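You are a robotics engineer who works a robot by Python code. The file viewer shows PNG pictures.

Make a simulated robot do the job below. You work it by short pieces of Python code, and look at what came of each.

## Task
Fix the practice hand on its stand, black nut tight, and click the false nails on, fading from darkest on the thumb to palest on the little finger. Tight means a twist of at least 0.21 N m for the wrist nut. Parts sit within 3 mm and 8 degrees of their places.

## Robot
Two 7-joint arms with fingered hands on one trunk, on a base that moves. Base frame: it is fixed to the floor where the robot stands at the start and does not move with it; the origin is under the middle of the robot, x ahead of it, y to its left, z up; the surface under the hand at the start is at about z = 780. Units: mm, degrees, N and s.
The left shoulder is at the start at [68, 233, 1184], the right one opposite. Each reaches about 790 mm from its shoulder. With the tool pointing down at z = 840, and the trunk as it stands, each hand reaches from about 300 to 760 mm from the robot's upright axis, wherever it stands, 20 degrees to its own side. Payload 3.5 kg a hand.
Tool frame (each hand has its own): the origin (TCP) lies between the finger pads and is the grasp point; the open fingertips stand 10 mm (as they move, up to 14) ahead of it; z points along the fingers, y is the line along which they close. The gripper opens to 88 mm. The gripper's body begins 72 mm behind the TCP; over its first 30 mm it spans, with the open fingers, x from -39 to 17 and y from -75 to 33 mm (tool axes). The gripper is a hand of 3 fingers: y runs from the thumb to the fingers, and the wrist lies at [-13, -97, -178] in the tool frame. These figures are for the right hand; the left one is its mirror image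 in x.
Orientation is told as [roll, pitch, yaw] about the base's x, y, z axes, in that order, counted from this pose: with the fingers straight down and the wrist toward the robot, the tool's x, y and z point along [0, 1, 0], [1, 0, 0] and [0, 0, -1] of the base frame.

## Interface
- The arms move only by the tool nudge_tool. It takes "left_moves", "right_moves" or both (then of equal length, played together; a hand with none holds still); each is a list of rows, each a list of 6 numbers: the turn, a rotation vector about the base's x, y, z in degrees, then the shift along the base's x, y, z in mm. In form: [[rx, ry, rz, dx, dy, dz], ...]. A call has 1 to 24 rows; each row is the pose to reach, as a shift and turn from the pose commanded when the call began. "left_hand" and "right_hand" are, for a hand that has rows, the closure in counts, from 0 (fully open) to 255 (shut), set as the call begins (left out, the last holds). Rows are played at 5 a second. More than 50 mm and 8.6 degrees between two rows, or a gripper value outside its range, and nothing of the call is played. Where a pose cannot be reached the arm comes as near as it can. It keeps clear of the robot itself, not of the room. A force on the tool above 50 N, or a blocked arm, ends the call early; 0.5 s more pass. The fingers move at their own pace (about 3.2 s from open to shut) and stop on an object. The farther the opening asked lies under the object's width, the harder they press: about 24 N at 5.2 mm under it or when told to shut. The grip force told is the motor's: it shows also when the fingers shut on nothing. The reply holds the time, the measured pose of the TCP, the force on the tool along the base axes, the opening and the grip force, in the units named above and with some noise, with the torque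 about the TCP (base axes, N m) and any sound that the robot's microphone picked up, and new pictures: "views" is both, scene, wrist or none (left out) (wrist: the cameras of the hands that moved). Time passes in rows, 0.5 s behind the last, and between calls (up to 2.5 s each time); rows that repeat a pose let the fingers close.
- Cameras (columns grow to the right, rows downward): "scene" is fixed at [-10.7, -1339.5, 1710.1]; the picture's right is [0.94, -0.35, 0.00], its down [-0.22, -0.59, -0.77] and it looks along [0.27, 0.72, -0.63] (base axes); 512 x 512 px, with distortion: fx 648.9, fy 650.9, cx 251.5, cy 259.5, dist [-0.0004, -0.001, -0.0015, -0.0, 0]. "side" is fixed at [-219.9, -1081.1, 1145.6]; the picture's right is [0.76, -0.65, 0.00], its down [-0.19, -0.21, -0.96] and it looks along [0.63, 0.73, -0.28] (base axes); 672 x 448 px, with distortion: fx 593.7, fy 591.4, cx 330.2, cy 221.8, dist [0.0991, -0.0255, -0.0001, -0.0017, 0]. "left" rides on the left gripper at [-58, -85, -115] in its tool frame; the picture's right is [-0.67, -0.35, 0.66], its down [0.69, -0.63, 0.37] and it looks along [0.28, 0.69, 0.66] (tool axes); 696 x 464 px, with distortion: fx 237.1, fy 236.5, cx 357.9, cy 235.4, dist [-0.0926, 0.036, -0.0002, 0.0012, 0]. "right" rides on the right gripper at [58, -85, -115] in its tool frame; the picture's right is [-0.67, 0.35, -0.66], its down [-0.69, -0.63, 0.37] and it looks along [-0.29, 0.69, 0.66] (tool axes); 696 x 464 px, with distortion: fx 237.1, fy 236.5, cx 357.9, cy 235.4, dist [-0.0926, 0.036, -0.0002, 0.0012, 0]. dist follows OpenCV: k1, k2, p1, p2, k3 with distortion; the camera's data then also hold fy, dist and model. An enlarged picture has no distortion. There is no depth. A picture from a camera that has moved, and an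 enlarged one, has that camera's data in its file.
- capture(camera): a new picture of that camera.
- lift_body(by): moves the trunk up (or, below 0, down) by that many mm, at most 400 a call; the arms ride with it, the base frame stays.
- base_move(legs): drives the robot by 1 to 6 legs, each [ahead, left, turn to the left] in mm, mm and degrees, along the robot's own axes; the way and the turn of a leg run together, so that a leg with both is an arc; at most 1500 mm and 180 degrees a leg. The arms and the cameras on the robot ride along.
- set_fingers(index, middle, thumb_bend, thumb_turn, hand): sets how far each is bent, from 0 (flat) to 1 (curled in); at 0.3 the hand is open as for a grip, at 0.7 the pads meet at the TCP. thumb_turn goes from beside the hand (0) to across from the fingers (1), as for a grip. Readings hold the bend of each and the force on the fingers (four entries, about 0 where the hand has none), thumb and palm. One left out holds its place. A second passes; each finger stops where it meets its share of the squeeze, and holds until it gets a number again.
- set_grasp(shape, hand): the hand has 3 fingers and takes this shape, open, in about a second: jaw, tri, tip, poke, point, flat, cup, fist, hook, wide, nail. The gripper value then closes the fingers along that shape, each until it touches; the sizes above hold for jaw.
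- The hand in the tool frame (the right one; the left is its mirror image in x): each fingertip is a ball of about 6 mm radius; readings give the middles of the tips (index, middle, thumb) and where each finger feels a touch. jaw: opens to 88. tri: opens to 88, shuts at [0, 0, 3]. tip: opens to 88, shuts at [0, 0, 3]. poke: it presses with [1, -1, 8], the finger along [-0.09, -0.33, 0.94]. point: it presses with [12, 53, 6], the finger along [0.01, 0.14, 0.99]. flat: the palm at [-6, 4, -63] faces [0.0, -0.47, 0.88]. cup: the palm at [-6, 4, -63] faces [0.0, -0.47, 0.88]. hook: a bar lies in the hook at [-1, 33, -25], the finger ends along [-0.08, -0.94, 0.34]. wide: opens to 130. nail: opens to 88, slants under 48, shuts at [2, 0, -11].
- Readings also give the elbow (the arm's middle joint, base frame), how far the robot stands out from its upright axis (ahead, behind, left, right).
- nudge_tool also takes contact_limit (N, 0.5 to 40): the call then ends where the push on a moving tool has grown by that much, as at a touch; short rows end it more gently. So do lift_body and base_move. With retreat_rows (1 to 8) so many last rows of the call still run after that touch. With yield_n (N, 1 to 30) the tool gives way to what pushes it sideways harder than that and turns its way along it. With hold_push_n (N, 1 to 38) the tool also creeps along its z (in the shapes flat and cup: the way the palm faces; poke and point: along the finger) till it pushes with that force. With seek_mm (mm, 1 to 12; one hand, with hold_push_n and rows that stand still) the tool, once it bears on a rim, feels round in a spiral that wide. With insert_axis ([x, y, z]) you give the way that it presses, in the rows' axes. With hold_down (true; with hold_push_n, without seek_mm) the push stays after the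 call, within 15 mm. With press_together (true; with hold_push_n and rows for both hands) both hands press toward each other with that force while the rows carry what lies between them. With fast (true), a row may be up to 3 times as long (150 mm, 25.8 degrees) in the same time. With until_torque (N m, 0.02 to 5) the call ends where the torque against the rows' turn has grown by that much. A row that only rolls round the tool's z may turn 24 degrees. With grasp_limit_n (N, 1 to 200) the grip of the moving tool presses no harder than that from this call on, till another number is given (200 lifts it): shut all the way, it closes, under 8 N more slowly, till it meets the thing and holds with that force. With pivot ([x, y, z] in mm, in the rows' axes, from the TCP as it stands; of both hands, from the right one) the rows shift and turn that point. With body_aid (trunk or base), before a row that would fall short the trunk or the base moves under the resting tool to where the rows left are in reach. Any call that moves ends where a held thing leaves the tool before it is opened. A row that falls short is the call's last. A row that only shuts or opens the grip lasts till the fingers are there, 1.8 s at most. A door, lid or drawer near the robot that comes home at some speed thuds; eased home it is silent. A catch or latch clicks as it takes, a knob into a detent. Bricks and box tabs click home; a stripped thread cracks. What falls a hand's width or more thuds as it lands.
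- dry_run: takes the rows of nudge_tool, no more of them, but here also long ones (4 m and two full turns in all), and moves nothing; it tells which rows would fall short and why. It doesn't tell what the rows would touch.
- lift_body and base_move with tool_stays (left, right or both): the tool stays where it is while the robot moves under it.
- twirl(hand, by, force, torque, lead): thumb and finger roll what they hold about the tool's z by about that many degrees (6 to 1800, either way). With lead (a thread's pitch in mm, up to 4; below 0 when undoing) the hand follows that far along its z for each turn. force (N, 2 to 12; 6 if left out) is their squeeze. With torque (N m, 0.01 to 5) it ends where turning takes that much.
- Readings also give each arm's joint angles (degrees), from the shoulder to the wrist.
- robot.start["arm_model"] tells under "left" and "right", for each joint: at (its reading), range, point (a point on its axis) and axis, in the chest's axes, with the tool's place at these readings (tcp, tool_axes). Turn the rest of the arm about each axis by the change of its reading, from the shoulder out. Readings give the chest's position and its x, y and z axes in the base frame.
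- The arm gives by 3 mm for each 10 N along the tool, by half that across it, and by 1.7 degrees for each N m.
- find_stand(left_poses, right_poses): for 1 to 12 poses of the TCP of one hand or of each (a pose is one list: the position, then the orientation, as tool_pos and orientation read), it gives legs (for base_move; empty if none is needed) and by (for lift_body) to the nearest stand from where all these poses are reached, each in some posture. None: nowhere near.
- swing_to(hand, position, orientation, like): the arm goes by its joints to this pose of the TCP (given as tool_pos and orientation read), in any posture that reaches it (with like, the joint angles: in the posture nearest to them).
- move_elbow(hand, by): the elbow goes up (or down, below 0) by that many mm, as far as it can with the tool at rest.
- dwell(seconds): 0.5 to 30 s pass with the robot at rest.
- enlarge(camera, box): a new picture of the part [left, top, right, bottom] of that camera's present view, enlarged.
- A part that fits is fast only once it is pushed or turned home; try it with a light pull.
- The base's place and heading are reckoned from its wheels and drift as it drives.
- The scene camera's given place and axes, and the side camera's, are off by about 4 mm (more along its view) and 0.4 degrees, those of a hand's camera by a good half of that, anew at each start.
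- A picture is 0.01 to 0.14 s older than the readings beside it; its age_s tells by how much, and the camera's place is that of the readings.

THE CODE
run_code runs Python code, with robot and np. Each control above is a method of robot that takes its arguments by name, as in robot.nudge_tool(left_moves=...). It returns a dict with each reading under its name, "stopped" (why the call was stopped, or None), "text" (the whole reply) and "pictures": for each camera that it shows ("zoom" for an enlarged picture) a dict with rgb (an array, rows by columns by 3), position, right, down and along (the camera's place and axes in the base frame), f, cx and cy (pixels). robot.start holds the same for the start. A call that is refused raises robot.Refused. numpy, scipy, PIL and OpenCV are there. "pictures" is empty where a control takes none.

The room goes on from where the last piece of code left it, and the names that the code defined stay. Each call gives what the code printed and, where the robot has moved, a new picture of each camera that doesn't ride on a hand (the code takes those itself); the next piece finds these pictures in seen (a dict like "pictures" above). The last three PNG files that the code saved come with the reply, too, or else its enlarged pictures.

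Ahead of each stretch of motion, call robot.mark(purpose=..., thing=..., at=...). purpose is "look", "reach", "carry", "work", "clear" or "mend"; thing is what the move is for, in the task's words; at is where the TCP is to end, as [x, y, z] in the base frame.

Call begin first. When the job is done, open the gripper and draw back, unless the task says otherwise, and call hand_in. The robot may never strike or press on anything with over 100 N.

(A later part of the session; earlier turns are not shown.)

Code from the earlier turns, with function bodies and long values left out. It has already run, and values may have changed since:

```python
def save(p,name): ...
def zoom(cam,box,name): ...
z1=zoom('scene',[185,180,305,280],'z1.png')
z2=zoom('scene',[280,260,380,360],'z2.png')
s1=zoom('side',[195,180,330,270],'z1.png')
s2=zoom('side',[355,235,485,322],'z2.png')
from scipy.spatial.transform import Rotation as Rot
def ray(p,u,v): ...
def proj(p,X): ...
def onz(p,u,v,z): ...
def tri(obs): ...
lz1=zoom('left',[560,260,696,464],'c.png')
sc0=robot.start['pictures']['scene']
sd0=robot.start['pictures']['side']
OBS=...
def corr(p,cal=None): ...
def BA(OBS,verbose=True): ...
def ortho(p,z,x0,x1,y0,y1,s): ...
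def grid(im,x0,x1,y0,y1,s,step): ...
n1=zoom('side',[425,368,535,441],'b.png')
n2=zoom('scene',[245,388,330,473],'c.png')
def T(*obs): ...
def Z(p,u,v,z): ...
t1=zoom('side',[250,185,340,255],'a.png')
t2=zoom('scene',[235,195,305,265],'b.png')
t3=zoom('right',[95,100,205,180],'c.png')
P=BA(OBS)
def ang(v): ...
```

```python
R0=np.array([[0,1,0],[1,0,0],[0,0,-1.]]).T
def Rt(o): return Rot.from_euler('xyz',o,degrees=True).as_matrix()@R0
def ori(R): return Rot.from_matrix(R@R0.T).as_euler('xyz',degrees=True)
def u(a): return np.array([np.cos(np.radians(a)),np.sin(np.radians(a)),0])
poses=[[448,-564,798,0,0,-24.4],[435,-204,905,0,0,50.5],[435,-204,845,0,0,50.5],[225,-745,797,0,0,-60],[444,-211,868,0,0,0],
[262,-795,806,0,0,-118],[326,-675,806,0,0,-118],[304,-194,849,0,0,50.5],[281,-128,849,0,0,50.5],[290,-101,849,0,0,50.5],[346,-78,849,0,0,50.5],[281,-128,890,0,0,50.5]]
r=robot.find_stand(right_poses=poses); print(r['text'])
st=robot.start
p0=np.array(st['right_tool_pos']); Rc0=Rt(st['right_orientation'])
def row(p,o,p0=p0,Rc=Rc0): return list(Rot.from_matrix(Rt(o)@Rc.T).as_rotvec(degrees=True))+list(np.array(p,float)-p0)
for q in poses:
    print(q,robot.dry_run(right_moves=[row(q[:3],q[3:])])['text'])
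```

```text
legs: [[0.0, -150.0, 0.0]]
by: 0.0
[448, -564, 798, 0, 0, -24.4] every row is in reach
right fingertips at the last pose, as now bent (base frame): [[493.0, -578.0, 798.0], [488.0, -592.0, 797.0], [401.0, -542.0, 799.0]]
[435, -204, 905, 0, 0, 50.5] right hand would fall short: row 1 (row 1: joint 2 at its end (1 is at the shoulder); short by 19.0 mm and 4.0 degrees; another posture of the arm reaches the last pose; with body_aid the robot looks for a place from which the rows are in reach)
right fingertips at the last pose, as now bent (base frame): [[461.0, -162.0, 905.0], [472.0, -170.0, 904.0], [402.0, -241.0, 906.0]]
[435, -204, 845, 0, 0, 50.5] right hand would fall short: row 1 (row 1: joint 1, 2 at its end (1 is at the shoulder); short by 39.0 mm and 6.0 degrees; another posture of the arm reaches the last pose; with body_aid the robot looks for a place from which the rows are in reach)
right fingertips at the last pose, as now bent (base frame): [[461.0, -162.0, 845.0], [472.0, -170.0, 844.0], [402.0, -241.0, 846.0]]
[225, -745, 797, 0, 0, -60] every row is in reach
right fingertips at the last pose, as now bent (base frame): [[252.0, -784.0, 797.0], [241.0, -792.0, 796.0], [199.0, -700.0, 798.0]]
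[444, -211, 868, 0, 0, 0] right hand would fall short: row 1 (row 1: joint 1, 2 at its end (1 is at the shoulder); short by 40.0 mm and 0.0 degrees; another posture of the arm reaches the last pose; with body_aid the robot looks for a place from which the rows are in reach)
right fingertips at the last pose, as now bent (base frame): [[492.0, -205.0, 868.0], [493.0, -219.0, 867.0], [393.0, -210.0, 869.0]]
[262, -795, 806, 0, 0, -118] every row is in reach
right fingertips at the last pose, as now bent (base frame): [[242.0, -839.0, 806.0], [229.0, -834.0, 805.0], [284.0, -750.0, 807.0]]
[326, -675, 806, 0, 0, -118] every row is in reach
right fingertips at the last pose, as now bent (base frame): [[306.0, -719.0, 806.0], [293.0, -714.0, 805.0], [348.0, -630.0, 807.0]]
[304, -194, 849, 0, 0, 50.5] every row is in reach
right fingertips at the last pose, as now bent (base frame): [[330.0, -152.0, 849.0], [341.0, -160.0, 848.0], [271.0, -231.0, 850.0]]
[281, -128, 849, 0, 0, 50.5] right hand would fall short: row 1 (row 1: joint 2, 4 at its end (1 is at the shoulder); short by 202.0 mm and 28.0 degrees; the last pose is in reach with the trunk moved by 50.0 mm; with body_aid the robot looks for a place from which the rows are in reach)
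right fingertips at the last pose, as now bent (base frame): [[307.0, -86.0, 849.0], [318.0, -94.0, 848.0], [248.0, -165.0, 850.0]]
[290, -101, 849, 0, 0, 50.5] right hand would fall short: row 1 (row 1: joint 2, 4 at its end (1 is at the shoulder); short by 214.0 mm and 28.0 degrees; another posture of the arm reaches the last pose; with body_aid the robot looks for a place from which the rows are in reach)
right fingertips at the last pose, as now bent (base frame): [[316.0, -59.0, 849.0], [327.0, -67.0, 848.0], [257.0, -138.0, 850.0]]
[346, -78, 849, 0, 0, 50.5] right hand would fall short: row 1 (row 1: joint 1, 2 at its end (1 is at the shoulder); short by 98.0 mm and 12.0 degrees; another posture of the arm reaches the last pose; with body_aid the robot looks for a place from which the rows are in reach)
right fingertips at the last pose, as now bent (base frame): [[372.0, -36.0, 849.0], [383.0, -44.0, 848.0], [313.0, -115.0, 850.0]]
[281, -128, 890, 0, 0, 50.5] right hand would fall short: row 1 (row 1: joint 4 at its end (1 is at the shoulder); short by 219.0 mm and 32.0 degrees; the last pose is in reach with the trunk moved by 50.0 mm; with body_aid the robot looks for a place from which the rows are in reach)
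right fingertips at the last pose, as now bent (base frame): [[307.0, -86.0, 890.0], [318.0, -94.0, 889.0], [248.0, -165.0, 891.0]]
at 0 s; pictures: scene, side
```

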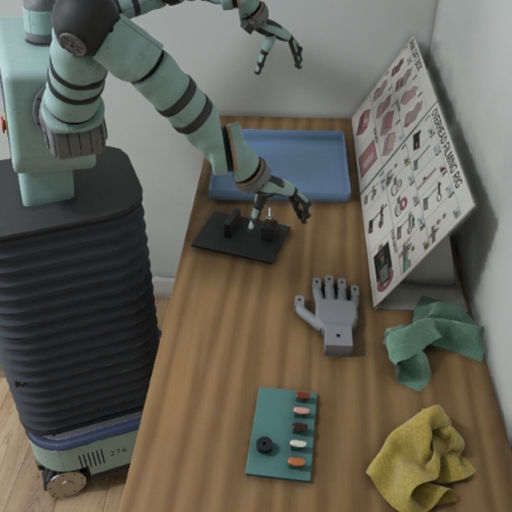

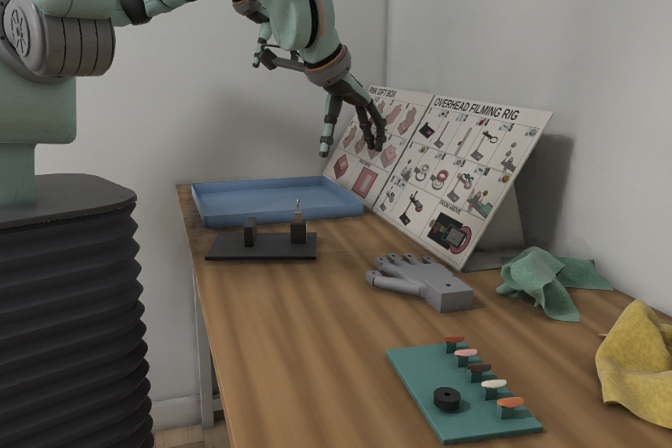

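```python
AM=robot.start['arm_model']
def rotm(a,t):
    K=np.array([[0,-a[2],a[1]],[a[2],0,-a[0]],[-a[1],a[0],0]]); return np.eye(3)+np.sin(t)*K+(1-np.cos(t))*K@K
class Arm:
    def __init__(s,m):
        s.at=np.array(m['at']); s.rng=np.array(m['range']); s.pt=np.array(m['point']); s.ax=np.array(m['axis']); s.ax/=np.linalg.norm(s.ax,axis=1)[:,None]
        s.tcp=np.array(m['tcp']); R=np.array(m['tool_axes']).T; U,_,V=np.linalg.svd(R); s.R=U@V
    def fk(s,q):
        R=np.eye(3); t=np.zeros(3); pts=[];axs=[]
        for i in range(7):
            pts.append(R@s.pt[i]+t); axs.append(R@s.ax[i])
            Ri=rotm(s.ax[i],np.radians(q[i]-s.at[i])); t=t+R@(s.pt[i]-Ri@s.pt[i]); R=R@Ri
        return R@s.tcp+t,R@s.R,np.array(pts),np.array(axs)
    def ik(s,p,R,q,it=60,center=0.0):
        q=np.array(q,float)
        for k in range(it):
            pp,RR,pts,axs=s.fk(q)
            e=np.concatenate([(p-pp)/200,Rot.from_matrix(R@RR.T).as_rotvec()])
            if np.linalg.norm(e)<1e-3 and (k>1 or center==0): break
            J=np.concatenate([np.cross(axs,pp-pts).T/200,axs.T])
            Jp=J.T@np.linalg.inv(J@J.T+0.002*np.eye(6))
            dq=Jp@e
            if center and k<2:
                mid=s.rng.mean(1); h=(s.rng[:,1]-s.rng[:,0])/2
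                dq+=(np.eye(7)-Jp@J)@(-center*((q-mid)/h)**3)
            m=np.abs(dq).max(); dq*=min(1,0.4/m) if m>0 else 1
            q=np.clip(q+np.degrees(dq),s.rng[:,0],s.rng[:,1])
        return q,np.linalg.norm(e)
AR=Arm(AM['right'])
chp=np.array(st['chest position']); chR=np.array(st['chest axes']).T
pp,RR,pts,_=AR.fk(st['right_joint angles']); print(chp+chR@pp, chp+chR@pts[3])
def to_chest(p,R,base):
    Rb=Rot.from_euler('z',base[2],degrees=True).as_matrix()
    pl=Rb.T@(np.array(p,float)-[base[0],base[1],base[3]]); return chR.T@(pl-chp),chR.T@Rb.T@R
rng=np.random.default_rng(0)
def sols(pose,base,n=40):
    p,R=to_chest(pose[:3],Rt(pose[3:]),base); out=[]
    for i in range(n):
        q,e=AR.ik(p,R,rng.uniform(AR.rng[:,0],AR.rng[:,1]))
        if e<2e-3:
            el=chp+chR@AR.fk(q)[2][3]
            out.append(np.concatenate([q,el,[np.minimum(q-AR.rng[:,0],AR.rng[:,1]-q).min()]]))
    return np.array(sorted(out,key=lambda a:(a[5]>0,a[9])))
base=[-100,-200,0,0]
np.set_printoptions(precision=0)
for i in (0,2,5,8):
    print(poses[i]); print(sols(poses[i],base,40))
np.set_printoptions(precision=2)
```

```text
[ 364.03 -437.64 1010.48] [  80.93 -419.78 1405.  ]
[448, -564, 798, 0, 0, -24.4]
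[[  28.    5.   23.   91.   18.  -90.   34.  190. -260.  894.   28.]
 [  30.    1.   27.   92.   15.  -89.   30.  195. -243.  896.   24.]
 [  32.   -2.   32.   92.   12.  -88.   25.  200. -226.  899.   21.]
 [  25.   18.    8.   91.   29.  -91.   50.  177. -325.  901.   41.]
 [  44.  -15.   55.   92.   -1.  -81.    5.  232. -160.  931.    8.]
 [  46.  -16.   57.   92.   -2.  -80.    3.  236. -153.  936.    7.]
 [  27.   43.  -19.   91.   44.  -85.   75.  182. -426.  963.   53.]
 [  33.   54.  -35.   92.   49.  -78.   85.  197. -459. 1011.   52.]
 [  34.   56.  -37.   92.   49.  -77.   87.  200. -462. 1017.   52.]
 [  45.   64.  -57.   92.   52.  -70.   96.  221. -475. 1068.   52.]
 [  60.   68.  -79.   93.   53.  -62.  105.  245. -474. 1116.   51.]
 [  65.   69.  -87.   93.   53.  -59.  108.  254. -470. 1131.   51.]
 [ 102.   -4.  146.   92.  -26.  -40.  -74.  353. -135. 1155.    1.]
 [ 102.   -3.  147.   92.  -26.  -40.  -75.  354. -137. 1158.    0.]
 [  94.   61. -131.   92.   48.  -42.  131.  306. -420. 1207.   16.]
 [ 102.   53. -147.   92.   41.  -34.  145.  328. -382. 1230.    0.]
 [  27.    7.   20.   91.  147.   91.  164.  186. -275.  894.    8.]
 [  24.   30.   -4.   91.  164.   89. -170.  175. -378.  924.    0.]
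 [  63.   68.  -84.   93. -159.   60. -105.  250. -472. 1125.    5.]
 [  63.   69.  -84.   93. -159.   60. -105.  251. -472. 1126.    5.]
 [  99.   -7.  141.   92.  132.   43.   91.  348. -125. 1140.    6.]
 [ 102.   -3.  147.   92.  134.   40.   85.  354. -137. 1158.    0.]
 [ 102.   53. -147.   92. -156.   34.  -53.  328. -383. 1230.    0.]
 [ 102.   53. -147.   92. -156.   34.  -53.  328. -382. 1230.    0.]]
[435, -204, 845, 0, 0, 50.5]
[[  40.   -3.  -10.   85.   52.  -98.    6.  236. -195.  925.   20.]
 [  39.  -11.   -1.   85.   45. -102.   -1.  222. -156.  925.   12.]
 [  41.  -23.   14.   85.   34. -104.  -12.  209. -106.  940.    0.]
 [  41.  -23.   14.   85.   34. -104.  -12.  209. -105.  940.    0.]
 [  41.  -23.   14.   85.   34. -104.  -12.  209. -105.  940.    0.]
 [  47.   16.  -32.   85.   64.  -85.   19.  274. -272.  955.   39.]
 [ 100.   34. -115.   86.   73.  -19.   51.  367. -279. 1202.   32.]
 [ 110.   26. -132.   86.   43.   -6.   88.  366. -234. 1240.   15.]
 [ 110.   26. -132.   86.   43.   -6.   88.  366. -234. 1240.   15.]
 [ 111.   25. -134.   86.   21.   -5.  111.  365. -225. 1245.   13.]
 [ 117.   17. -146.   85.  -60.  -11. -153.  356. -181. 1263.    1.]
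 [  39.   -9.   -3.   85.  164.  101.  118.  225. -167.  924.    0.]
 [  40.  -19.    9.   85.  152.  104.  106.  212. -121.  934.    4.]
 [  41.  -23.   14.   85.  148.  104.  102.  209. -105.  940.    0.]
 [  41.  -23.   14.   85.  148.  104.  102.  209. -105.  940.    0.]
 [  41.  -23.   14.   85.  148.  104.  102.  209. -105.  940.    0.]
 [  41.  -23.   14.   85.  148.  104.  102.  209. -105.  940.    0.]
 [  47.   17.  -33.   85. -164.   84.  151.  277. -276.  958.    0.]
 [  54.   25.  -46.   86. -152.   74.  164.  300. -306.  994.    8.]
 [  59.   29.  -54.   86. -146.   68.  171.  312. -318. 1017.    1.]
 [  59.   30.  -55.   86. -145.   66.  172.  315. -319. 1022.    0.]
 [  59.   30.  -55.   86. -145.   66.  172.  315. -319. 1022.    0.]
 [  73.   36.  -76.   86. -132.   51. -172.  341. -328. 1086.    0.]
 [  90.   37. -100.   86. -120.   31. -153.  361. -307. 1161.   19.]
 [ 100.   33. -116.   86. -116.   19. -139.  367. -278. 1203.   31.]
 [ 111.   25. -134.   86. -155.    5.  -78.  365. -227. 1244.    9.]
 [ 111.   25. -135.   86. -164.    5.  -68.  365. -224. 1246.    0.]
 [ 111.   25. -135.   86. -164.    5.  -68.  365. -224. 1246.    0.]
 [ 111.   25. -135.   86. -164.    5.  -68.  365. -224. 1246.    0.]]
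[262, -795, 806, 0, 0, -118]
[[  26.   17.   43.   87.    8. -127.  114.  178. -335.  905.   37.]
 [  29.   14.   48.   87.   -1. -122.  107.  192. -317.  906.   37.]
 [  23.   21.   37.   86.   18. -133.  123.  162. -356.  907.   31.]
 [  21.   24.   34.   86.   24. -135.  127.  155. -366.  909.   29.]
 [  35.    9.   57.   87.  -13. -114.   98.  215. -293.  912.   32.]
 [  17.   32.   23.   86.   43. -142.  143.  133. -405.  924.   22.]
 [  42.    5.   68.   87.  -28. -103.   87.  244. -266.  928.   28.]
 [  46.    4.   73.   87.  -34.  -98.   83.  257. -257.  938.   27.]
 [  54.    2.   85.   87.  -46.  -87.   74.  285. -240.  963.   25.]
 [  76.    6.  114.   87.  -77.  -58.   61.  342. -229. 1049.   29.]
 [  41.   85.  -66.   87.   93. -100.  171.  157. -524. 1142.    1.]
 [  33.   10.   54.   87.   93.  116. -157.  208. -299.  910.   15.]
 [  16.   34.   22.   86.  113.  142. -147.  131. -410.  926.   22.]
 [  16.   35.   21.   86.  115.  143. -146.  128. -415.  929.   21.]
 [  51.    2.   81.   87.   84.   91. -157.  275. -245.  954.   15.]
 [  52.    2.   81.   87.   84.   91. -157.  275. -245.  954.   15.]
 [  13.   63.  -11.   86.  164.  131. -107.  112. -502. 1026.    0.]
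 [  25.   79.  -40.   86. -164.  112.  -82.  135. -525. 1101.    0.]
 [  25.   79.  -40.   86. -164.  112.  -82.  135. -525. 1101.    0.]
 [  25.   79.  -40.   86. -164.  112.  -82.  135. -525. 1101.    0.]
 [  27.   80.  -44.   87. -161.  110.  -80.  138. -525. 1109.    3.]
 [  29.   81.  -47.   87. -159.  108.  -79.  141. -526. 1114.    5.]
 [  89.   15.  135.   87.   56.   38. -138.  365. -253. 1122.   12.]
 [  35.   84.  -57.   87. -153.  104.  -74.  150. -525. 1130.   11.]
 [  71.   86. -108.   87. -131.   83.  -59.  195. -510. 1189.   33.]
 [  79.   84. -120.   87. -126.   79.  -56.  208. -503. 1201.   27.]
 [  95.   77. -146.   86. -112.   65.  -49.  243. -477. 1226.    1.]
 [  95.   77. -146.   86. -111.   65.  -49.  244. -476. 1226.    1.]]
[281, -128, 849, 0, 0, 50.5]
[[  18.  -13.  -30.  110.   38. -109.   21.  123. -151.  884.   10.]
 [  29.    1.  -40.  111.   48. -105.   38.  181. -215.  890.   24.]
 [  13.  -23.  -25.  110.   31. -109.   10.   93. -108.  895.    0.]
 [  13.  -23.  -25.  110.   31. -109.   10.   93. -108.  895.    0.]
 [  81.   30.  -90.  112.   54.  -65.   84.  358. -285. 1107.   32.]
 [ 101.   26. -110.  112.   46.  -50.  103.  371. -238. 1197.   32.]
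 [ 131.    3. -139.  111.    8.  -33.  170.  310.  -91. 1302.    2.]
 [  25.   -3.  -36.  110.  157.  107.  145.  162. -197.  885.    7.]
 [  13.  -23.  -25.  110.  141.  109.  120.   93. -108.  895.    0.]
 [  89.   29.  -99.  112. -160.   59. -120.  367. -269. 1147.    4.]
 [ 107.   23. -116.  112. -161.   45.  -92.  368. -216. 1224.    3.]
 [ 134.   -1. -142.  110.  164.   34.  -17.  296.  -70. 1306.    0.]
 [ 134.   -1. -142.  110.  164.   34.  -17.  296.  -70. 1306.    0.]]
at 0 s; pictures: none, as the robot has not moved
```

```python
def local(pose,base):
    Rb=Rot.from_euler('z',base[2],degrees=True).as_matrix()
    p=Rb.T@(np.array(pose[:3],float)-[base[0],base[1],base[3]])
    return list(p)+[pose[3],pose[4],pose[5]-base[2]]
path=[[448,-564,880,0,0,-24.4],[448,-564,798,0,0,-24.4],[448,-564,905,0,0,-24.4],[435,-204,905,0,0,50.5],[435,-204,845,0,0,50.5],[435,-204,905,0,0,50.5],
[262,-500,900,0,0,-30],[262,-795,850,0,0,-118],[262,-795,806,0,0,-118],[326,-675,806,0,0,-118],[326,-675,850,0,0,-118],[300,-400,900,0,0,-34],[304,-194,880,0,0,50.5],[304,-194,849,0,0,50.5],[281,-128,849,0,0,50.5],[346,-78,849,0,0,50.5],[300,-400,900,0,0,-34],[262,-795,806,0,0,-118]]
import time
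for base in ([-100,-200,0,0],[-130,-290,0,0],[-130,-290,0,60],[-100,-200,-24,0],[-100,-200,-24,60],[-130,-290,-24,0],[-130,-290,-24,60],[-170,-380,-24,0],[-170,-380,-24,50],[-180,-300,-24,0],[-130,-290,-12,0]):
    try: t=robot.dry_run(right_moves=[row(local(q,base)[:3],local(q,base)[3:]) for q in path])['text'].split('\n')[0]
    except robot.Refused as e: t=str(e)
    print(base,t[:500])
```

```text
[-100, -200, 0, 0] right hand would fall short: row 1, 2, 3, 4, 5, 6, 7, 8, 9, 10, 11, 12, 13, 14, 15, 16, 17, 18 (row 1: joint 1, 2 at its end (1 is at the shoulder); short by 30.0 mm and 3.0 degrees; another posture of the arm reaches the last pose; with body_aid the robot looks for a place from which the rows are in reach)
[-130, -290, 0, 0] right hand would fall short: row 1, 2, 3, 4, 5, 6, 7, 8, 9, 10, 11, 12, 13, 14, 15, 16, 17, 18 (row 1: joint 1, 2 at its end (1 is at the shoulder); short by 81.0 mm and 7.0 degrees; another posture of the arm reaches the last pose; with body_aid the robot looks for a place from which the rows are in reach)
[-130, -290, 0, 60] right hand would fall short: row 1, 2, 3, 4, 5, 6, 7, 8, 9, 10, 11, 12, 13, 14, 15, 16, 17, 18 (row 1: joint 1, 2 at its end (1 is at the shoulder); short by 118.0 mm and 9.0 degrees; another posture of the arm reaches the last pose; with body_aid the robot looks for a place from which the rows are in reach)
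[-100, -200, -24, 0] right hand would fall short: row 1, 2, 3, 4, 5, 6, 7, 8, 9, 10, 11, 12, 13, 14, 15, 16, 17, 18 (row 1: joint 1, 2 at its end (1 is at the shoulder); short by 205.0 mm and 0.0 degrees; another posture of the arm reaches the last pose; with body_aid the robot looks for a place from which the rows are in reach)
[-100, -200, -24, 60] right hand would fall short: row 1, 2, 3, 4, 5, 6, 7, 8, 9, 10, 11, 12, 13, 14, 15, 16, 17, 18 (row 1: joint 1, 2 at its end (1 is at the shoulder); short by 236.0 mm and 0.0 degrees; another posture of the arm reaches the last pose; with body_aid the robot looks for a place from which the rows are in reach)
[-130, -290, -24, 0] right hand would fall short: row 1, 2, 3, 4, 5, 6, 7, 8, 9, 10, 11, 12, 13, 14, 15, 16, 17, 18 (row 1: joint 1, 2 at its end (1 is at the shoulder); short by 265.0 mm and 0.0 degrees; another posture of the arm reaches the last pose; with body_aid the robot looks for a place from which the rows are in reach)
[-130, -290, -24, 60] right hand would fall short: row 1, 2, 3, 4, 5, 6, 7, 8, 9, 10, 11, 12, 13, 14, 15, 16, 17, 18 (row 1: joint 1, 2 at its end (1 is at the shoulder); short by 293.0 mm and 0.0 degrees; another posture of the arm reaches the last pose; with body_aid the robot looks for a place from which the rows are in reach)
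[-170, -380, -24, 0] right hand would fall short: row 1, 2, 3, 4, 5, 6, 7, 8, 9, 10, 11, 12, 13, 14, 15, 16, 17, 18 (row 1: joint 1, 2 at its end (1 is at the shoulder); short by 342.0 mm and 0.0 degrees; another posture of the arm reaches the last pose; with body_aid the robot looks for a place from which the rows are in reach)
[-170, -380, -24, 50] right hand would fall short: row 1, 2, 3, 4, 5, 6, 7, 8, 9, 10, 11, 12, 13, 14, 15, 16, 17, 18 (row 1: joint 1, 2 at its end (1 is at the shoulder); short by 362.0 mm and 0.0 degrees; another posture of the arm reaches the last pose; with body_aid the robot looks for a place from which the rows are in reach)
[-180, -300, -24, 0] right hand would fall short: row 1, 2, 3, 4, 5, 6, 7, 8, 9, 10, 11, 12, 13, 14, 15, 16, 17, 18 (row 1: joint 1, 2 at its end (1 is at the shoulder); short by 311.0 mm and 0.0 degrees; another posture of the arm reaches the last pose; with body_aid the robot looks for a place from which the rows are in reach)
[-130, -290, -12, 0] right hand would fall short: row 1, 2, 3, 4, 5, 6, 7, 8, 9, 10, 11, 12, 13, 14, 15, 16, 17, 18 (row 1: joint 1, 2 at its end (1 is at the shoulder); short by 171.0 mm and 5.0 degrees; another posture of the arm reaches the last pose; with body_aid the robot looks for a place from which the rows are in reach)
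at 0 s; pictures: scene, side
```

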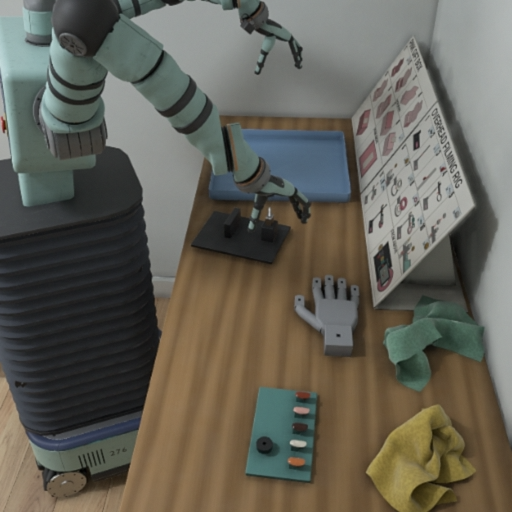

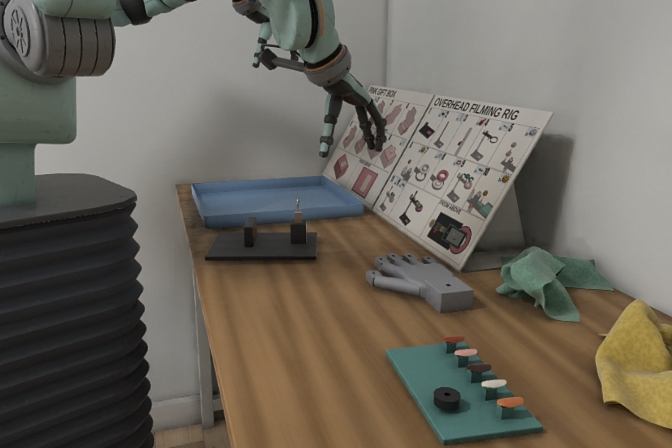

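```python
def sweep(arm,p,R,q0):
    # follow the self motion both ways
    rs=arm.rng.copy(); arm.rng=np.array([[-400,400]]*7,float); arm.rng[3]=[2,160]
    q0,e=arm.ik(p,R,q0,200); out=[]
    if e<2e-3:
        for sg in (1,-1):
            q=q0.copy(); nprev=None; L=[]
            for k in range(45):
                pp,RR,pts,axs=arm.fk(q); J=np.concatenate([np.cross(axs,pp-pts).T/200,axs.T])
                n=np.linalg.svd(J)[2][-1]
                if nprev is None: n=n*sg*np.sign(-n[2])
                elif n@nprev<0: n=-n
                nprev=n; q,e=arm.ik(p,R,q+6*n,20); L.append(q)
            out=out+[q0]+L if sg==1 else L[::-1]+out
    arm.rng=rs
    return np.array(out)
keys={'hand':([448,-564,798,0,0,-24.4],[33,54,-35,92,49,-78,85]),'stud':([435,-204,860,0,0,50.5],[47,16,-32,85,64,-85,19]),'studhi':([435,-204,905,0,0,50.5],[47,16,-32,85,64,-85,19]),
'or':([262,-795,806,0,0,-118],[23,21,37,86,18,-133,123]),'red':([326,-675,806,0,0,-118],[23,21,37,86,18,-133,123]),'ix':([281,-128,849,0,0,50.5],[50,20,-60,111,50,-85,60]),'li':([346,-78,849,0,0,50.5],[50,20,-60,111,50,-85,60])}
def report(base,keys=keys,mm=10):
    s=''
    for k,(pose,q0) in keys.items():
        p,R=to_chest(pose[:3],Rt(pose[3:]),base); Q=sweep(AR,p,R,q0)
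        if len(Q)==0: s+=f' {k}:none'; continue
        m=np.minimum(Q-AR.rng[:,0],AR.rng[:,1]-Q).min(1); m=np.minimum(m,np.abs(Q[:,5])-10)
        ez=np.array([(chp+chR@AR.fk(q)[2][3])[2]+base[3] for q in Q]); ok=m>mm
        s+=f' {k}: q4 {Q[0,3]:.0f} m{m.max():.0f} q3[{Q[ok,2].min():.0f},{Q[ok,2].max():.0f}] ez@{ez[ok][Q[ok,2].argmin()]:.0f};' if ok.any() else f' {k}: m{m.max():.0f};'
    print(base,s)
for base in ([-100,-200,0,0],[-130,-290,0,0],[-130,-290,0,80],[-100,-200,-24,0],[-100,-200,-24,80],[-130,-290,-24,0],[-130,-290,-24,80],[-80,-150,-24,80],[-80,-150,-45,80],[-100,-200,-45,80]): report(base)
```

```text
[-100, -200, 0, 0]  hand: q4 92 m53 q3[-135,48] ez@1214; stud: q4 87 m55 q3[-114,-0] ez@1209; studhi: q4 91 m53 q3[-115,0] ez@1247; or: q4 86 m38 q3[6,136] ez@971; red: q4 87 m27 q3[22,134] ez@905; ix: q4 104 m33 q3[-136,-31] ez@1296; li: q4 91 m44 q3[-129,-29] ez@1256;
[-130, -290, 0, 0]  hand: q4 87 m57 q3[-135,29] ez@1209; stud: q4 65 m42 q3[-117,-7] ez@1196; studhi: q4 69 m45 q3[-120,-6] ez@1238; or: q4 92 m28 q3[25,136] ez@897; red: q4 85 m19 q3[23,43] ez@910; ix: q4 91 m37 q3[-131,-38] ez@1267; li: q4 62 m25 q3[-123,-40] ez@1201;
[-130, -290, 0, 80]  hand: q4 74 m62 q3[-136,33] ez@1221; stud: q4 52 m34 q3[-111,-10] ez@1196; studhi: q4 60 m39 q3[-113,-11] ez@1238; or: q4 80 m35 q3[4,135] ez@993; red: q4 72 m24 q3[11,134] ez@983; ix: q4 80 m32 q3[-136,-41] ez@1273; li: q4 47 m17 q3[-121,-51] ez@1195;
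[-100, -200, -24, 0]  hand: q4 60 m51 q3[-134,20] ez@1172; stud: q4 48 m24 q3[-118,-35] ez@1175; studhi: q4 54 m27 q3[-115,-29] ez@1210; or: q4 58 m39 q3[-137,135] ez@1177; red: q4 53 m26 q3[-18,42] ez@987; ix: q4 83 m28 q3[-117,-53] ez@1237; li: q4 61 m13 q3[-111,-68] ez@1180;
[-100, -200, -24, 80]  hand: q4 40 m38 q3[-137,36] ez@1168; stud: q4 28 m13 q3[-115,-61] ez@1169; studhi: q4 42 m20 q3[-118,-40] ez@1221; or: q4 39 m37 q3[-136,136] ez@1173; red: q4 30 m27 q3[-133,133] ez@1153; ix: q4 71 m23 q3[-122,-54] ez@1242; li: m6;
[-130, -290, -24, 0]  hand: q4 50 m39 q3[-136,1] ez@1155; stud:none studhi:none or: q4 63 m28 q3[-17,40] ez@969; red: q4 46 m15 q3[-4,18] ez@991; ix: m9; li:none
[-130, -290, -24, 80]  hand: q4 14 m13 q3[-134,29] ez@1117; stud:none studhi:none or: q4 46 m30 q3[-136,136] ez@1186; red:none ix: m2; li:none
[-80, -150, -24, 80]  hand: q4 44 m41 q3[-132,137] ez@1174; stud: q4 51 m28 q3[-118,-25] ez@1204; studhi: q4 59 m32 q3[-116,-25] ez@1243; or: q4 29 m28 q3[-136,134] ez@1155; red: q4 32 m31 q3[-135,135] ez@1159; ix: q4 83 m33 q3[-137,-43] ez@1291; li: q4 66 m19 q3[-114,-56] ez@1204;
[-80, -150, -45, 80]  hand:none stud:none studhi:none or:none red:none ix: q4 64 m12 q3[-105,-76] ez@1168; li: m-11;
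[-100, -200, -45, 80]  hand:none stud:none studhi:none or:none red:none ix: m1; li:none
at 0 s; pictures: none, as the robot has not moved
```

```python
def vfk(arm,Q):
    N=len(Q); R=np.tile(np.eye(3),(N,1,1)); t=np.zeros((N,3)); pts=[];axs=[]
    for i in range(7):
        pts.append(R@arm.pt[i]+t); axs.append(R@arm.ax[i])
        a=arm.ax[i]; K=np.array([[0,-a[2],a[1]],[a[2],0,-a[0]],[-a[1],a[0],0]]); th=np.radians(Q[:,i]-arm.at[i])[:,None,None]
        Ri=np.eye(3)+np.sin(th)*K+(1-np.cos(th))*(K@K)
        t=t+np.einsum('nij,nj->ni',R,arm.pt[i]-Ri@arm.pt[i]); R=R@Ri
    return R@arm.tcp+t,R@arm.R,np.stack(pts,1),np.stack(axs,1)
def vik(arm,Pp,Rr,Q,it=30):
    Q=Q.copy(); idx=[0,1,3,4,5,6]
    for k in range(it):
        pp,RR,pts,axs=vfk(arm,Q)
        e=np.concatenate([(Pp-pp)/200,Rot.from_matrix(Rr@RR.transpose(0,2,1)).as_rotvec()],1)
        J=np.concatenate([np.cross(axs,pp[:,None]-pts)/200,axs],2).transpose(0,2,1)[:,:,idx]
        dq=np.linalg.solve(J.transpose(0,2,1)@J+0.002*np.eye(6),np.einsum('nji,nj->ni',J,e)[...,None])[...,0]
        dq*=np.minimum(1,0.3/(np.abs(dq).max(1,keepdims=True)+1e-9)); Q[:,idx]+=np.degrees(dq)
    return Q,np.linalg.norm(e,axis=1),pts
import itertools
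tE=u(65.9); nE=u(-24.1)
bases=[list((-s*tE-d*nE)[:2])+[h,l] for s in (0,70,140,210,280) for d in (0,50,100,150) for h in (-24,-12,0,12) for l in (-60,0,60,120)]
q3s=[-110,-90,-70,-50,-35]
t0=time.time()
Pp=[];Rr=[];Q=[]
for b in bases:
    for k,(pose,q0) in keys.items():
        p,R=to_chest(pose[:3],Rt(pose[3:]),b)
        for q3 in q3s:
            q=np.array([41,80,-66,87,90,-100,165.]) if k in('or','red') else np.array([55,40,-60,90,55,-70,70.])
            q[2]=q3; Pp.append(p);Rr.append(R);Q.append(q)
Q,e,pts=vik(AR,np.array(Pp),np.array(Rr),np.array(Q))
m=np.minimum(Q-AR.rng[:,0],AR.rng[:,1]-Q).min(1); m=np.minimum(m,np.abs(Q[:,5])-15); m=np.minimum(m,Q[:,3]-20); m[e>3e-3]=-99
M=m.reshape(len(bases),len(keys),len(q3s)); QQ=Q.reshape(len(bases),len(keys),len(q3s),7)
sc=M.min(1)
for i in np.argsort(-np.sort(sc,1)[:,-3:].mean(1))[:16]: print(np.round(bases[i]),sc[i].round())
print(time.time()-t0)
```

```text
[-29. -64. -24.   0.] [ 5. 14. 14. 17.  8.]
[-74. -43.   0.  60.] [-0. 11. 15. 15. 15.]
[-103. -107.  -24.  -60.] [ 7. 15. 14. 16.  8.]
[-74. -43. -12. -60.] [10. 15. 14. 14. 15.]
[-103. -107.  -12.   60.] [ 4. 14. 14. 15. 15.]
[-148.  -87.   12.   60.] [-2. 10. 14. 14. 15.]
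[-194.  -67.   12.  -60.] [13. 15. 15. 14. 14.]
[-74. -43. -12.   0.] [ 6. 15. 14. 14. 14.]
[-148.  -87.    0.    0.] [ 7. 14. 13. 13. 15.]
[-223. -130.   12.    0.] [ 9. 15. 13. 13. 13.]
[-223. -130.    0.  -60.] [12. 14. 14. 13. 13.]
[-29. -64. -12.  60.] [ 3. 10. 11. 13. 16.]
[-103. -107.    0.  120.] [-3. 11. 12. 14. 14.]
[-177. -151.    0.   60.] [ 7. 12. 11. 12. 15.]
[-29. -64.   0. 120.] [ 3.  9. 10. 12. 15.]
[-120.  -23.    0.  -60.] [11. 13. 13. 12. 12.]
1.8665060997009277
at 0 s; pictures: none, as the robot has not moved
```

```python
Mn,QQn=M,QQ
q3p=[-130,-115,-100,-85,-70]
Pp=[];Rr=[];Q=[]
for b in bases:
    for k,(pose,q0) in keys.items():
        p,R=to_chest(pose[:3],Rt(pose[3:]),b)
        for q3 in q3p:
            q=np.array([71,86,-108,87,-131,83,-59.]) if k in('or','red') else np.array([85,40,-100,90,-150,50,-120.])
            q[2]=q3; Pp.append(p);Rr.append(R);Q.append(q)
Q,e,pts=vik(AR,np.array(Pp),np.array(Rr),np.array(Q))
m=np.minimum(Q-AR.rng[:,0],AR.rng[:,1]-Q).min(1); m=np.minimum(m,np.abs(Q[:,5])-15); m=np.minimum(m,Q[:,3]-20); m[e>3e-3]=-99
M=m.reshape(len(bases),len(keys),5); QQ=Q.reshape(len(bases),len(keys),5,7)
sc=M.min(1)
for i in np.argsort(-sc.max(1))[:8]: print(np.round(bases[i]),sc[i].round())
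print('neg, free elbow')
s2_=Mn[:,:,1:].mean(2)
for i in np.argsort(-(s2_.min(1)+0.2*s2_.mean(1)))[:8]: print(np.round(bases[i]),s2_[i].round())
for i,b in enumerate(bases):
    if np.allclose(np.round(b),[-103,-107,-12,0]) or np.allclose(np.round(b),[-103,-107,-12,60]):
        print(b)
        for j,k in enumerate(keys): print(k,QQn[i,j,1].round(),QQn[i,j,3].round(),Mn[i,j].round())
print(T((sc0,140,207),(sd0,118,213)),T((sc0,143,190),(sd0,136,198)))
```

```text
[ -86. -192.    0.  -60.] [-7.  8. 11.  7. -1.]
[-114. -256.    0.  -60.] [-7.  8.  9.  4. -4.]
[-160. -235.   12.  -60.] [-2.  9.  7.  3. -3.]
[-131. -171.   12.  -60.] [-2.  7.  9.  4. -1.]
[-114. -256.   12.  -60.] [ 0.  8.  7.  6. -2.]
[-160. -235.   12.    0.] [-6.  5.  8.  5. -2.]
[-114. -256.    0.    0.] [-7.  6.  7.  2. -5.]
[-114. -256.    0.   60.] [ -9.   3.   3.  -1. -10.]
neg, free elbow
[-29. -64. -24.   0.] [38. 36. 38. 22. 17. 22. 27.]
[-103. -107.  -24.  -60.] [36. 32. 34. 17. 16. 29. 22.]
[-103. -107.  -12.   60.] [31. 33. 36. 16. 16. 35. 28.]
[-74. -43. -12. -60.] [40. 43. 43. 27. 15. 17. 34.]
[-148.  -87.    0.    0.] [33. 40. 43. 22. 14. 29. 41.]
[-194.  -67.   12.  -60.] [30. 40. 43. 14. 20. 21. 37.]
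[-74. -43. -12.   0.] [33. 41. 42. 14. 19. 22. 35.]
[-74. -43.   0.  60.] [21. 32. 34. 15. 18. 19. 35.]
[np.float64(-102.80797331504601), np.float64(-107.38026179355676), -12, 0]
hand [ 72.  55. -90.  69.  64. -43.  80.] [ 52.  49. -50.  68.  56. -60.  65.] [19. 28. 37. 45. 48.]
stud [ 86.  34. -90.  78.  99. -38.   9.] [ 62.  24. -50.  77.  82. -70.   9.] [ 7. 23. 39. 47. 39.]
studhi [ 91.  37. -90.  82. 103. -41.  11.] [ 66.  27. -50.  81.  86. -74.  14.] [10. 26. 42. 50. 42.]
or [ 66.  65. -90.  52.  95. -87. 144.] [  50.   60.  -50.   51.   75. -102.  142.] [29. 28. 28. 30. 31.]
red [  72.   56.  -90.   60.   99. -102.  164.] [  54.   50.  -50.   59.   81. -122.  164.] [10.  8.  7.  8. 10.]
ix [ 80.  34. -90. 112.  58. -54.  64.] [ 42.  19. -50. 111.  62. -91.  37.] [23. 32. 32. 33. 25.]
li [ 85.  22. -90.  92.  68. -47.  52.] [ 52.   9. -50.  91.  62. -84.  31.] [14. 32. 42. 32. 19.]
[np.float64(-102.80797331504601), np.float64(-107.38026179355676), -12, 60]
hand [ 67.  48. -90.  57.  59. -36.  77.] [ 50.  42. -50.  57.  50. -51.  60.] [13. 21. 29. 36. 37.]
stud [ 79.  29. -90.  70.  96. -34.   3.] [ 57.  20. -50.  70.  77. -63.   1.] [ 4. 19. 34. 43. 36.]
studhi [ 84.  33. -90.  76.  98. -37.   8.] [ 60.  23. -50.  76.  81. -68.   7.] [ 6. 22. 38. 46. 38.]
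or [ 61.  54. -90.  36.  93. -78. 137.] [ 50.  51. -50.  35.  66. -90. 135.] [16. 16. 16. 15. 15.]
red [ 67.  47. -90.  47.  94. -93. 158.] [  53.   42.  -50.   46.   70. -109.  156.] [15. 14. 14. 16. 19.]
ix [ 71.  30. -90. 105.  50. -51.  59.] [ 35.  16. -50. 104.  54. -82.  26.] [23. 36. 39. 39. 24.]
li [ 77.  18. -90.  84.  61. -44.  48.] [ 46.   6. -50.  84.  54. -75.  22.] [13. 29. 38. 29. 18.]
(array([163.49, -79.3 , 862.75]), array([10.52, 10.52])) (array([188.79, -68.5 , 889.4 ]), array([3.2, 3.2]))
at 0 s; pictures: none, as the robot has not moved
```

```python
base=[-103,-107,-16,0]
def sim(path,base,q,arm=AR,n=8):
    out=[]
    for a,b in zip(path[:-1],path[1:]):
        worst=999
        for s in np.linspace(0,1,n+1):
            x=np.array(a)*(1-s)+np.array(b)*s
            p,R=to_chest(x[:3],Rt(x[3:]),base); q,e=arm.ik(p,R,q)
            worst=min(worst,np.minimum(q-arm.rng[:,0],arm.rng[:,1]-q).min()) if e<3e-3 else -1
        print(b,q.round(),'margin',round(worst),'elbow z',round((chp+chR@arm.fk(q)[2][3])[2]))
sim(path,base,[60,50,-65,65,58,-55,70])
for lp in ([400,100,980,0,0,-70],[400,120,1000,0,0,-60],[420,130,1020,0,0,-60]):
    l=local(lp,base); print(np.round(l))
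    print(robot.dry_run(left_moves=[row(l[:3],l[3:],np.array(st['left_tool_pos']),Rt(st['left_orientation']))])['text'])
for i in range(4):
    r=robot.capture(camera='right'); print([k for k in r.keys()][:6], r.get('right_tool_pos'),r['pictures']['right']['position'],r['pictures']['right']['along']*100)
```

```text
[448, -564, 798, 0, 0, -24.4] [ 62.  46. -65.  62.  60. -54.  66.] margin 60 elbow z 1064
[448, -564, 905, 0, 0, -24.4] [ 69.  54. -62.  75.  71. -68.  69.] margin 60 elbow z 1116
[435, -204, 905, 0, 0, 50.5] [ 77.  27. -65.  76.  94. -62.  10.] margin 50 elbow z 1093
[435, -204, 845, 0, 0, 50.5] [ 71.  23. -66.  70.  89. -56.   4.] margin 46 elbow z 1060
[435, -204, 905, 0, 0, 50.5] [ 77.  27. -65.  76.  94. -62.  10.] margin 46 elbow z 1093
[262, -500, 900, 0, 0, -30] [ 57.  78. -65. 127.  64. -86. 112.] margin 17 elbow z 1146
[262, -795, 850, 0, 0, -118] [  62.   61.  -65.   52.   85. -103.  144.] margin 17 elbow z 1109
[262, -795, 806, 0, 0, -118] [ 60.  56. -67.  44.  81. -96. 140.] margin 28 elbow z 1085
[326, -675, 806, 0, 0, -118] [  65.   46.  -68.   52.   87. -112.  161.] margin 11 elbow z 1078
[326, -675, 850, 0, 0, -118] [  67.   51.  -67.   59.   93. -120.  166.] margin 6 elbow z 1100
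[300, -400, 900, 0, 0, -34] [  65.   56.  -68.  123.   73. -112.  134.] margin 5 elbow z 1102
[304, -194, 880, 0, 0, 50.5] [ 72.  40. -74. 111.  73. -60.  40.] margin 20 elbow z 1088
[304, -194, 849, 0, 0, 50.5] [ 68.  38. -76. 108.  69. -57.  38.] margin 33 elbow z 1068
[281, -128, 849, 0, 0, 50.5] [ 69.  28. -77. 108.  63. -65.  50.] margin 36 elbow z 1050
[346, -78, 849, 0, 0, 50.5] [ 74.  16. -76.  87.  69. -60.  40.] margin 36 elbow z 1059
[300, -400, 900, 0, 0, -34] [  63.   56.  -66.  123.   73. -113.  133.] margin 21 elbow z 1095
[262, -795, 806, 0, 0, -118] [ 59.  55. -61.  44.  78. -98. 140.] margin 21 elbow z 1078
[426. 338. 980.   0.   0. -54.]
every row is in reach
left fingertips at the last pose, as now bent (base frame): [[449.0, 296.0, 980.0], [461.0, 304.0, 979.0], [395.0, 379.0, 980.0]]
[ 421.  357. 1000.    0.    0.  -44.]
every row is in reach
left fingertips at the last pose, as now bent (base frame): [[450.0, 321.0, 1000.0], [461.0, 330.0, 999.0], [383.0, 393.0, 1000.0]]
[ 437.  372. 1020.    0.    0.  -44.]
every row is in reach
left fingertips at the last pose, as now bent (base frame): [[467.0, 336.0, 1020.0], [477.0, 345.0, 1019.0], [399.0, 408.0, 1020.0]]
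['stopped', 'text', 'taken', 'pictures'] None [ 280.7 -381.7 1123.3] [ 69.31 -28.35 -66.28]
['stopped', 'text', 'taken', 'pictures'] None [ 280.7 -381.7 1123.3] [ 69.31 -28.35 -66.28]
['stopped', 'text', 'taken', 'pictures'] None [ 280.7 -381.7 1123.3] [ 69.31 -28.35 -66.28]
['stopped', 'text', 'taken', 'pictures'] None [ 280.7 -381.7 1123.3] [ 69.31 -28.35 -66.28]
at 0 s; pictures: scene, side
```

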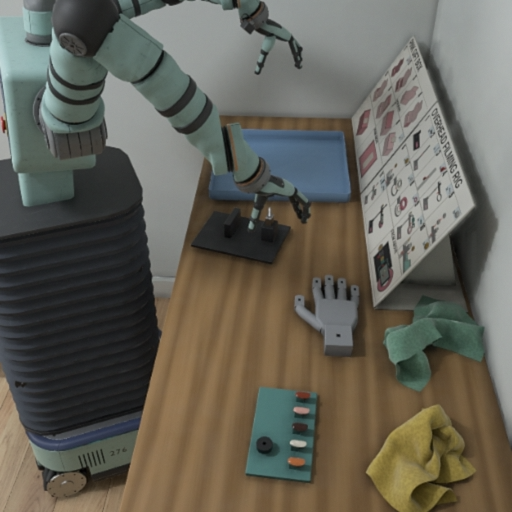

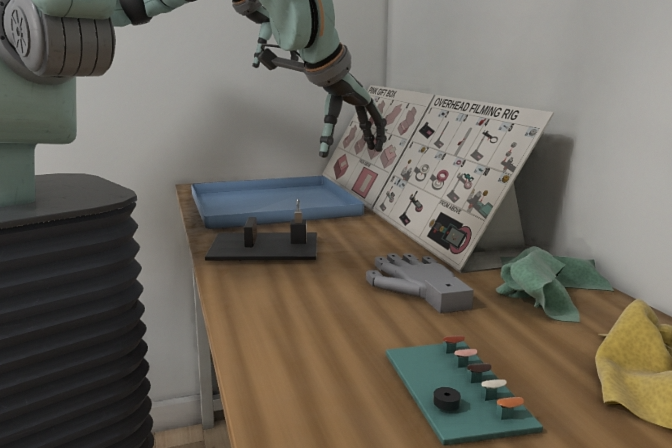

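```python
AL=Arm(AM['left'])
print('table end',Z(sc0,222,118,779.5)@tE,'wall',Z(sc0,165,298,0)@tE, Z(sc0,165,298,0))
p2=[[448,-564,880,0,0,-24.4],[448,-564,798,0,0,-24.4],[326,-675,870,0,0,-118],[262,-795,804,0,0,-118],[300,-400,900,0,0,-34],[281,-128,849,0,0,50.5],[346,-78,849,0,0,50.5],[444,-211,865,0,0,0]]
for base in ([-115,-90,-17,0],[-110,-95,-19,0],[-125,-100,-15,0]):
    print(base); sim(p2,base,[60,50,-65,65,58,-55,70])
base=[-112,-95,-18,0]
l=local([400,110,990,0,0,-65],base); q=np.array(st['left_joint angles'])
Rb=Rot.from_euler('z',base[2],degrees=True).as_matrix()
for s in np.linspace(0,1,6):
    x=np.array([534,-27.6,1117,0,0,0])*(1-s)+np.array(l)*s
    q,e=AL.ik(*to_chest(x[:3],Rt(x[3:]),[0,0,0,0]),q); pts=(chp+AL.fk(q)[2]@chR.T)@Rb.T+[base[0],base[1],0]
    print(q.round(),pts[3].round(),round(pts[3]@tE),pts[5].round())
```

```text
table end 599.2496849344807 wall 612.5312544596302 [309.52 532.57   0.  ]
[-115, -90, -17, 0]
[448, -564, 798, 0, 0, -24.4] [ 65.  42. -65.  52.  64. -50.  57.] margin 50 elbow z 1065
[326, -675, 870, 0, 0, -118] [  67.   46.  -56.   51.   85. -124.  159.] margin 13 elbow z 1091
[262, -795, 804, 0, 0, -118] [ 65.  44. -59.  20.  70. -88. 125.] margin 13 elbow z 1073
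[300, -400, 900, 0, 0, -34] [  60.   54.  -61.  119.   71. -111.  126.] margin 18 elbow z 1084
[281, -128, 849, 0, 0, 50.5] [ 68.  29. -75. 106.  66. -63.  44.] margin 23 elbow z 1049
[346, -78, 849, 0, 0, 50.5] [ 74.  16. -74.  85.  72. -59.  35.] margin 38 elbow z 1058
[444, -211, 865, 0, 0, 0] [ 74.  20. -68.  76.  60. -77.  81.] margin 39 elbow z 1068
[-110, -95, -19, 0]
[448, -564, 798, 0, 0, -24.4] [ 66.  39. -66.  52.  64. -51.  57.] margin 50 elbow z 1063
[326, -675, 870, 0, 0, -118] [  68.   43.  -55.   50.   84. -125.  159.] margin 13 elbow z 1089
[262, -795, 804, 0, 0, -118] [ 66.  42. -58.  21.  69. -89. 126.] margin 13 elbow z 1073
[300, -400, 900, 0, 0, -34] [  61.   51.  -62.  118.   71. -112.  126.] margin 19 elbow z 1078
[281, -128, 849, 0, 0, 50.5] [ 69.  26. -75. 105.  66. -64.  44.] margin 23 elbow z 1047
[346, -78, 849, 0, 0, 50.5] [ 74.  13. -74.  83.  72. -59.  34.] margin 36 elbow z 1056
[444, -211, 865, 0, 0, 0] [ 75.  17. -68.  74.  59. -77.  80.] margin 36 elbow z 1067
[-125, -100, -15, 0]
[448, -564, 798, 0, 0, -24.4] [ 64.  43. -65.  54.  63. -51.  60.] margin 52 elbow z 1065
[326, -675, 870, 0, 0, -118] [  66.   47.  -55.   52.   87. -125.  162.] margin 10 elbow z 1091
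[262, -795, 804, 0, 0, -118] [ 62.  48. -57.  29.  72. -93. 131.] margin 10 elbow z 1072
[300, -400, 900, 0, 0, -34] [  60.   54.  -61.  119.   72. -112.  128.] margin 25 elbow z 1083
[281, -128, 849, 0, 0, 50.5] [ 68.  29. -74. 105.  66. -64.  45.] margin 23 elbow z 1049
[346, -78, 849, 0, 0, 50.5] [ 74.  16. -73.  83.  72. -59.  35.] margin 39 elbow z 1058
[444, -211, 865, 0, 0, 0] [ 74.  20. -68.  75.  60. -77.  81.] margin 39 elbow z 1068
[ 103.   32.  -64.   89.  100. -114.  114.] [ 315.   37. 1239.] 163 [ 299. -244. 1295.]
[  92.   47.  -59.  108.   97. -108.  103.] [ 326.  129. 1208.] 251 [ 310. -151. 1269.]
[ 78.  61. -51. 119.  95. -98.  84.] [ 307.  219. 1177.] 325 [ 322.  -60. 1244.]
[ 62.  75. -40. 124.  97. -83.  59.] [ 258.  301. 1164.] 380 [ 337.   30. 1219.]
[ 43.  89. -30. 122. 106. -65.  26.] [ 196.  358. 1181.] 407 [ 353.  118. 1193.]
[ 22. 101. -21. 114. 128. -53. -15.] [ 150.  381. 1217.] 409 [ 370.  203. 1168.]
at 0 s; pictures: none, as the robot has not moved
```

```python
from scipy.spatial.transform import Slerp
from scipy.interpolate import PchipInterpolator
LAST={'r':st}
def show(r,h='right'):
    LAST['r']=r
    print('t',r['t'],'stopped',r['stopped'])
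    for k in ('tool_pos','orientation','wrist_force','ft_torque','finger_gap','gripper_force','finger forces','fingertips','joint angles'): print(' ',k,r[h+'_'+k])
    ex=[k for k in r if k not in st]
    for k in ex: print('  *',k,r[k])
robot.mark(purpose='reach',thing='practice hand',at=[125,-635,1007])
r=robot.base_move(legs=[[-89,-126,-16]]); show(r); print(r['robot x, y, heading'],r['left_tool_pos'],r['left_orientation'])
def rows_path(start,wps,vmax=38,wmax=7.0,nmin=2,ease=True):
    # start,wps: [x,y,z,roll,pitch,yaw]; smooth path through the waypoints
    W=np.array([start]+list(wps),float)
    seg=np.maximum(np.linalg.norm(np.diff(W[:,:3],axis=0),axis=1)/vmax,np.linalg.norm(np.diff(W[:,3:],axis=0),axis=1)/wmax)+1e-6
    s=np.concatenate([[0],np.cumsum(seg)]); f=PchipInterpolator(s,W)
    n=max(nmin,int(np.ceil(s[-1]+(1 if ease else 0))))
    while True:
        w=np.ones(n)
        if ease and n>=3: w[0]=w[-1]=0.5
        X=f(np.cumsum(w)/w.sum()*s[-1]); D=np.diff(np.vstack([W[0],X]),axis=0)
        if np.linalg.norm(D[:,:3],axis=1).max()<49 and np.linalg.norm(D[:,3:],axis=1).max()<8.5: break
        n+=1
    return [[float(v) for v in row(x[:3],x[3:],W[0,:3],Rt(W[0,3:]))] for x in X],X
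ls=list(r['left_tool_pos'])+list(r['left_orientation'])
rw,X=rows_path(ls,[[400,110,990,0,0,-65]])
print(len(rw),robot.dry_run(left_moves=rw)['text'])
```

```text
t 2.0 stopped None
  tool_pos [124.3, -631.9, 1007.1]
  orientation [0.1, 0.1, -15.9]
  wrist_force [-0.5, 0.4, -0.9]
  ft_torque [-0.02, 0.01, 0.0]
  finger_gap 87.6
  gripper_force 0.1
  finger forces [0.1, 0.1, 0.1, 0.0, 0.1, 0.0]
  fingertips [[4.9, 48.9, 2.0], [-9.7, 50.1, 3.1], [-0.7, -49.9, 1.5]]
  joint angles [5.9, 146.9, -38.0, 129.3, 54.6, 2.4, 76.9]
[-101.0, -108.8, -15.8] [398.7, -282.7, 1118.0] [0.0, 0.1, -15.8]
12 every row is in reach
left fingertips at the last pose, as now bent (base frame): [[416.0, 65.0, 989.0], [429.0, 70.0, 988.0], [379.0, 157.0, 990.0]]
at 2 s; pictures: scene, side
```

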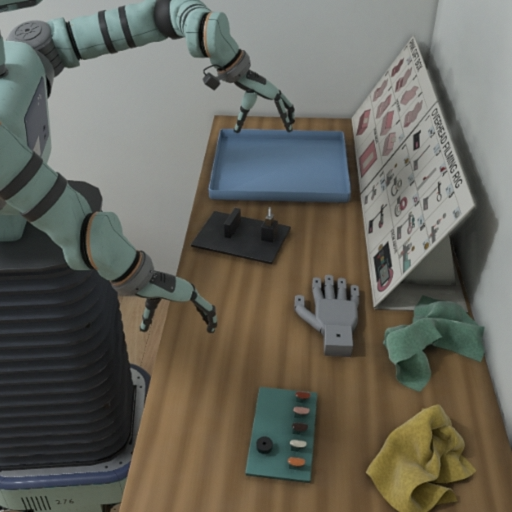

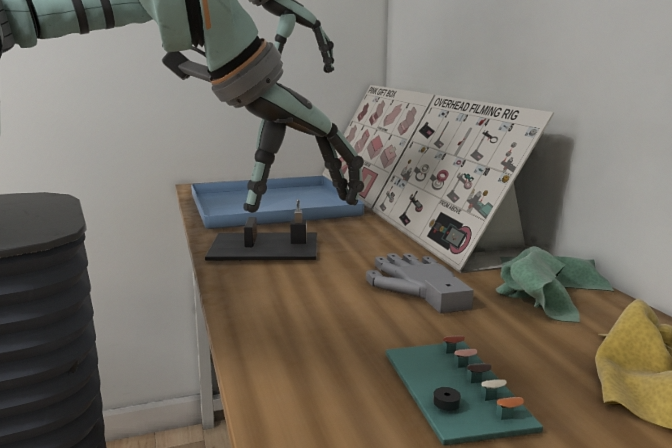

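```python
SZ={'scene':(512,512),'side':(672,448),'right':(696,464),'left':(696,464)}
def cap(cam):
    p=robot.capture(camera=cam)['pictures'][cam]; p['cam']=cam; p['ep']=1; return p
def look(cam,X,k,name=None):
    p=cap(cam); uv=proj(corr(p),X)[0]; W,H=SZ[cam]; w,h=W/k,H/k
    x0=float(np.clip(uv[0]-w/2,0,W-w)); y0=float(np.clip(uv[1]-h/2,0,H-h))
    z=robot.enlarge(camera=cam,box=[round(x0),round(y0),round(x0+w),round(y0+h)])['pictures']['zoom']; z['cam']=cam; z['ep']=1
    if name: save(z,name)
    return z
A1=look('right',[470,-500,800],5,'a.png')
A2=look('right',[265,-730,800],3.5,'b.png')
A3=look('left',[440,-215,820],3.5,'c.png')
A4=look('right',[400,-200,820],4)
A5=look('left',[470,-480,800],3)
```

```text
at 2 s; pictures: a.png, b.png, c.png
```

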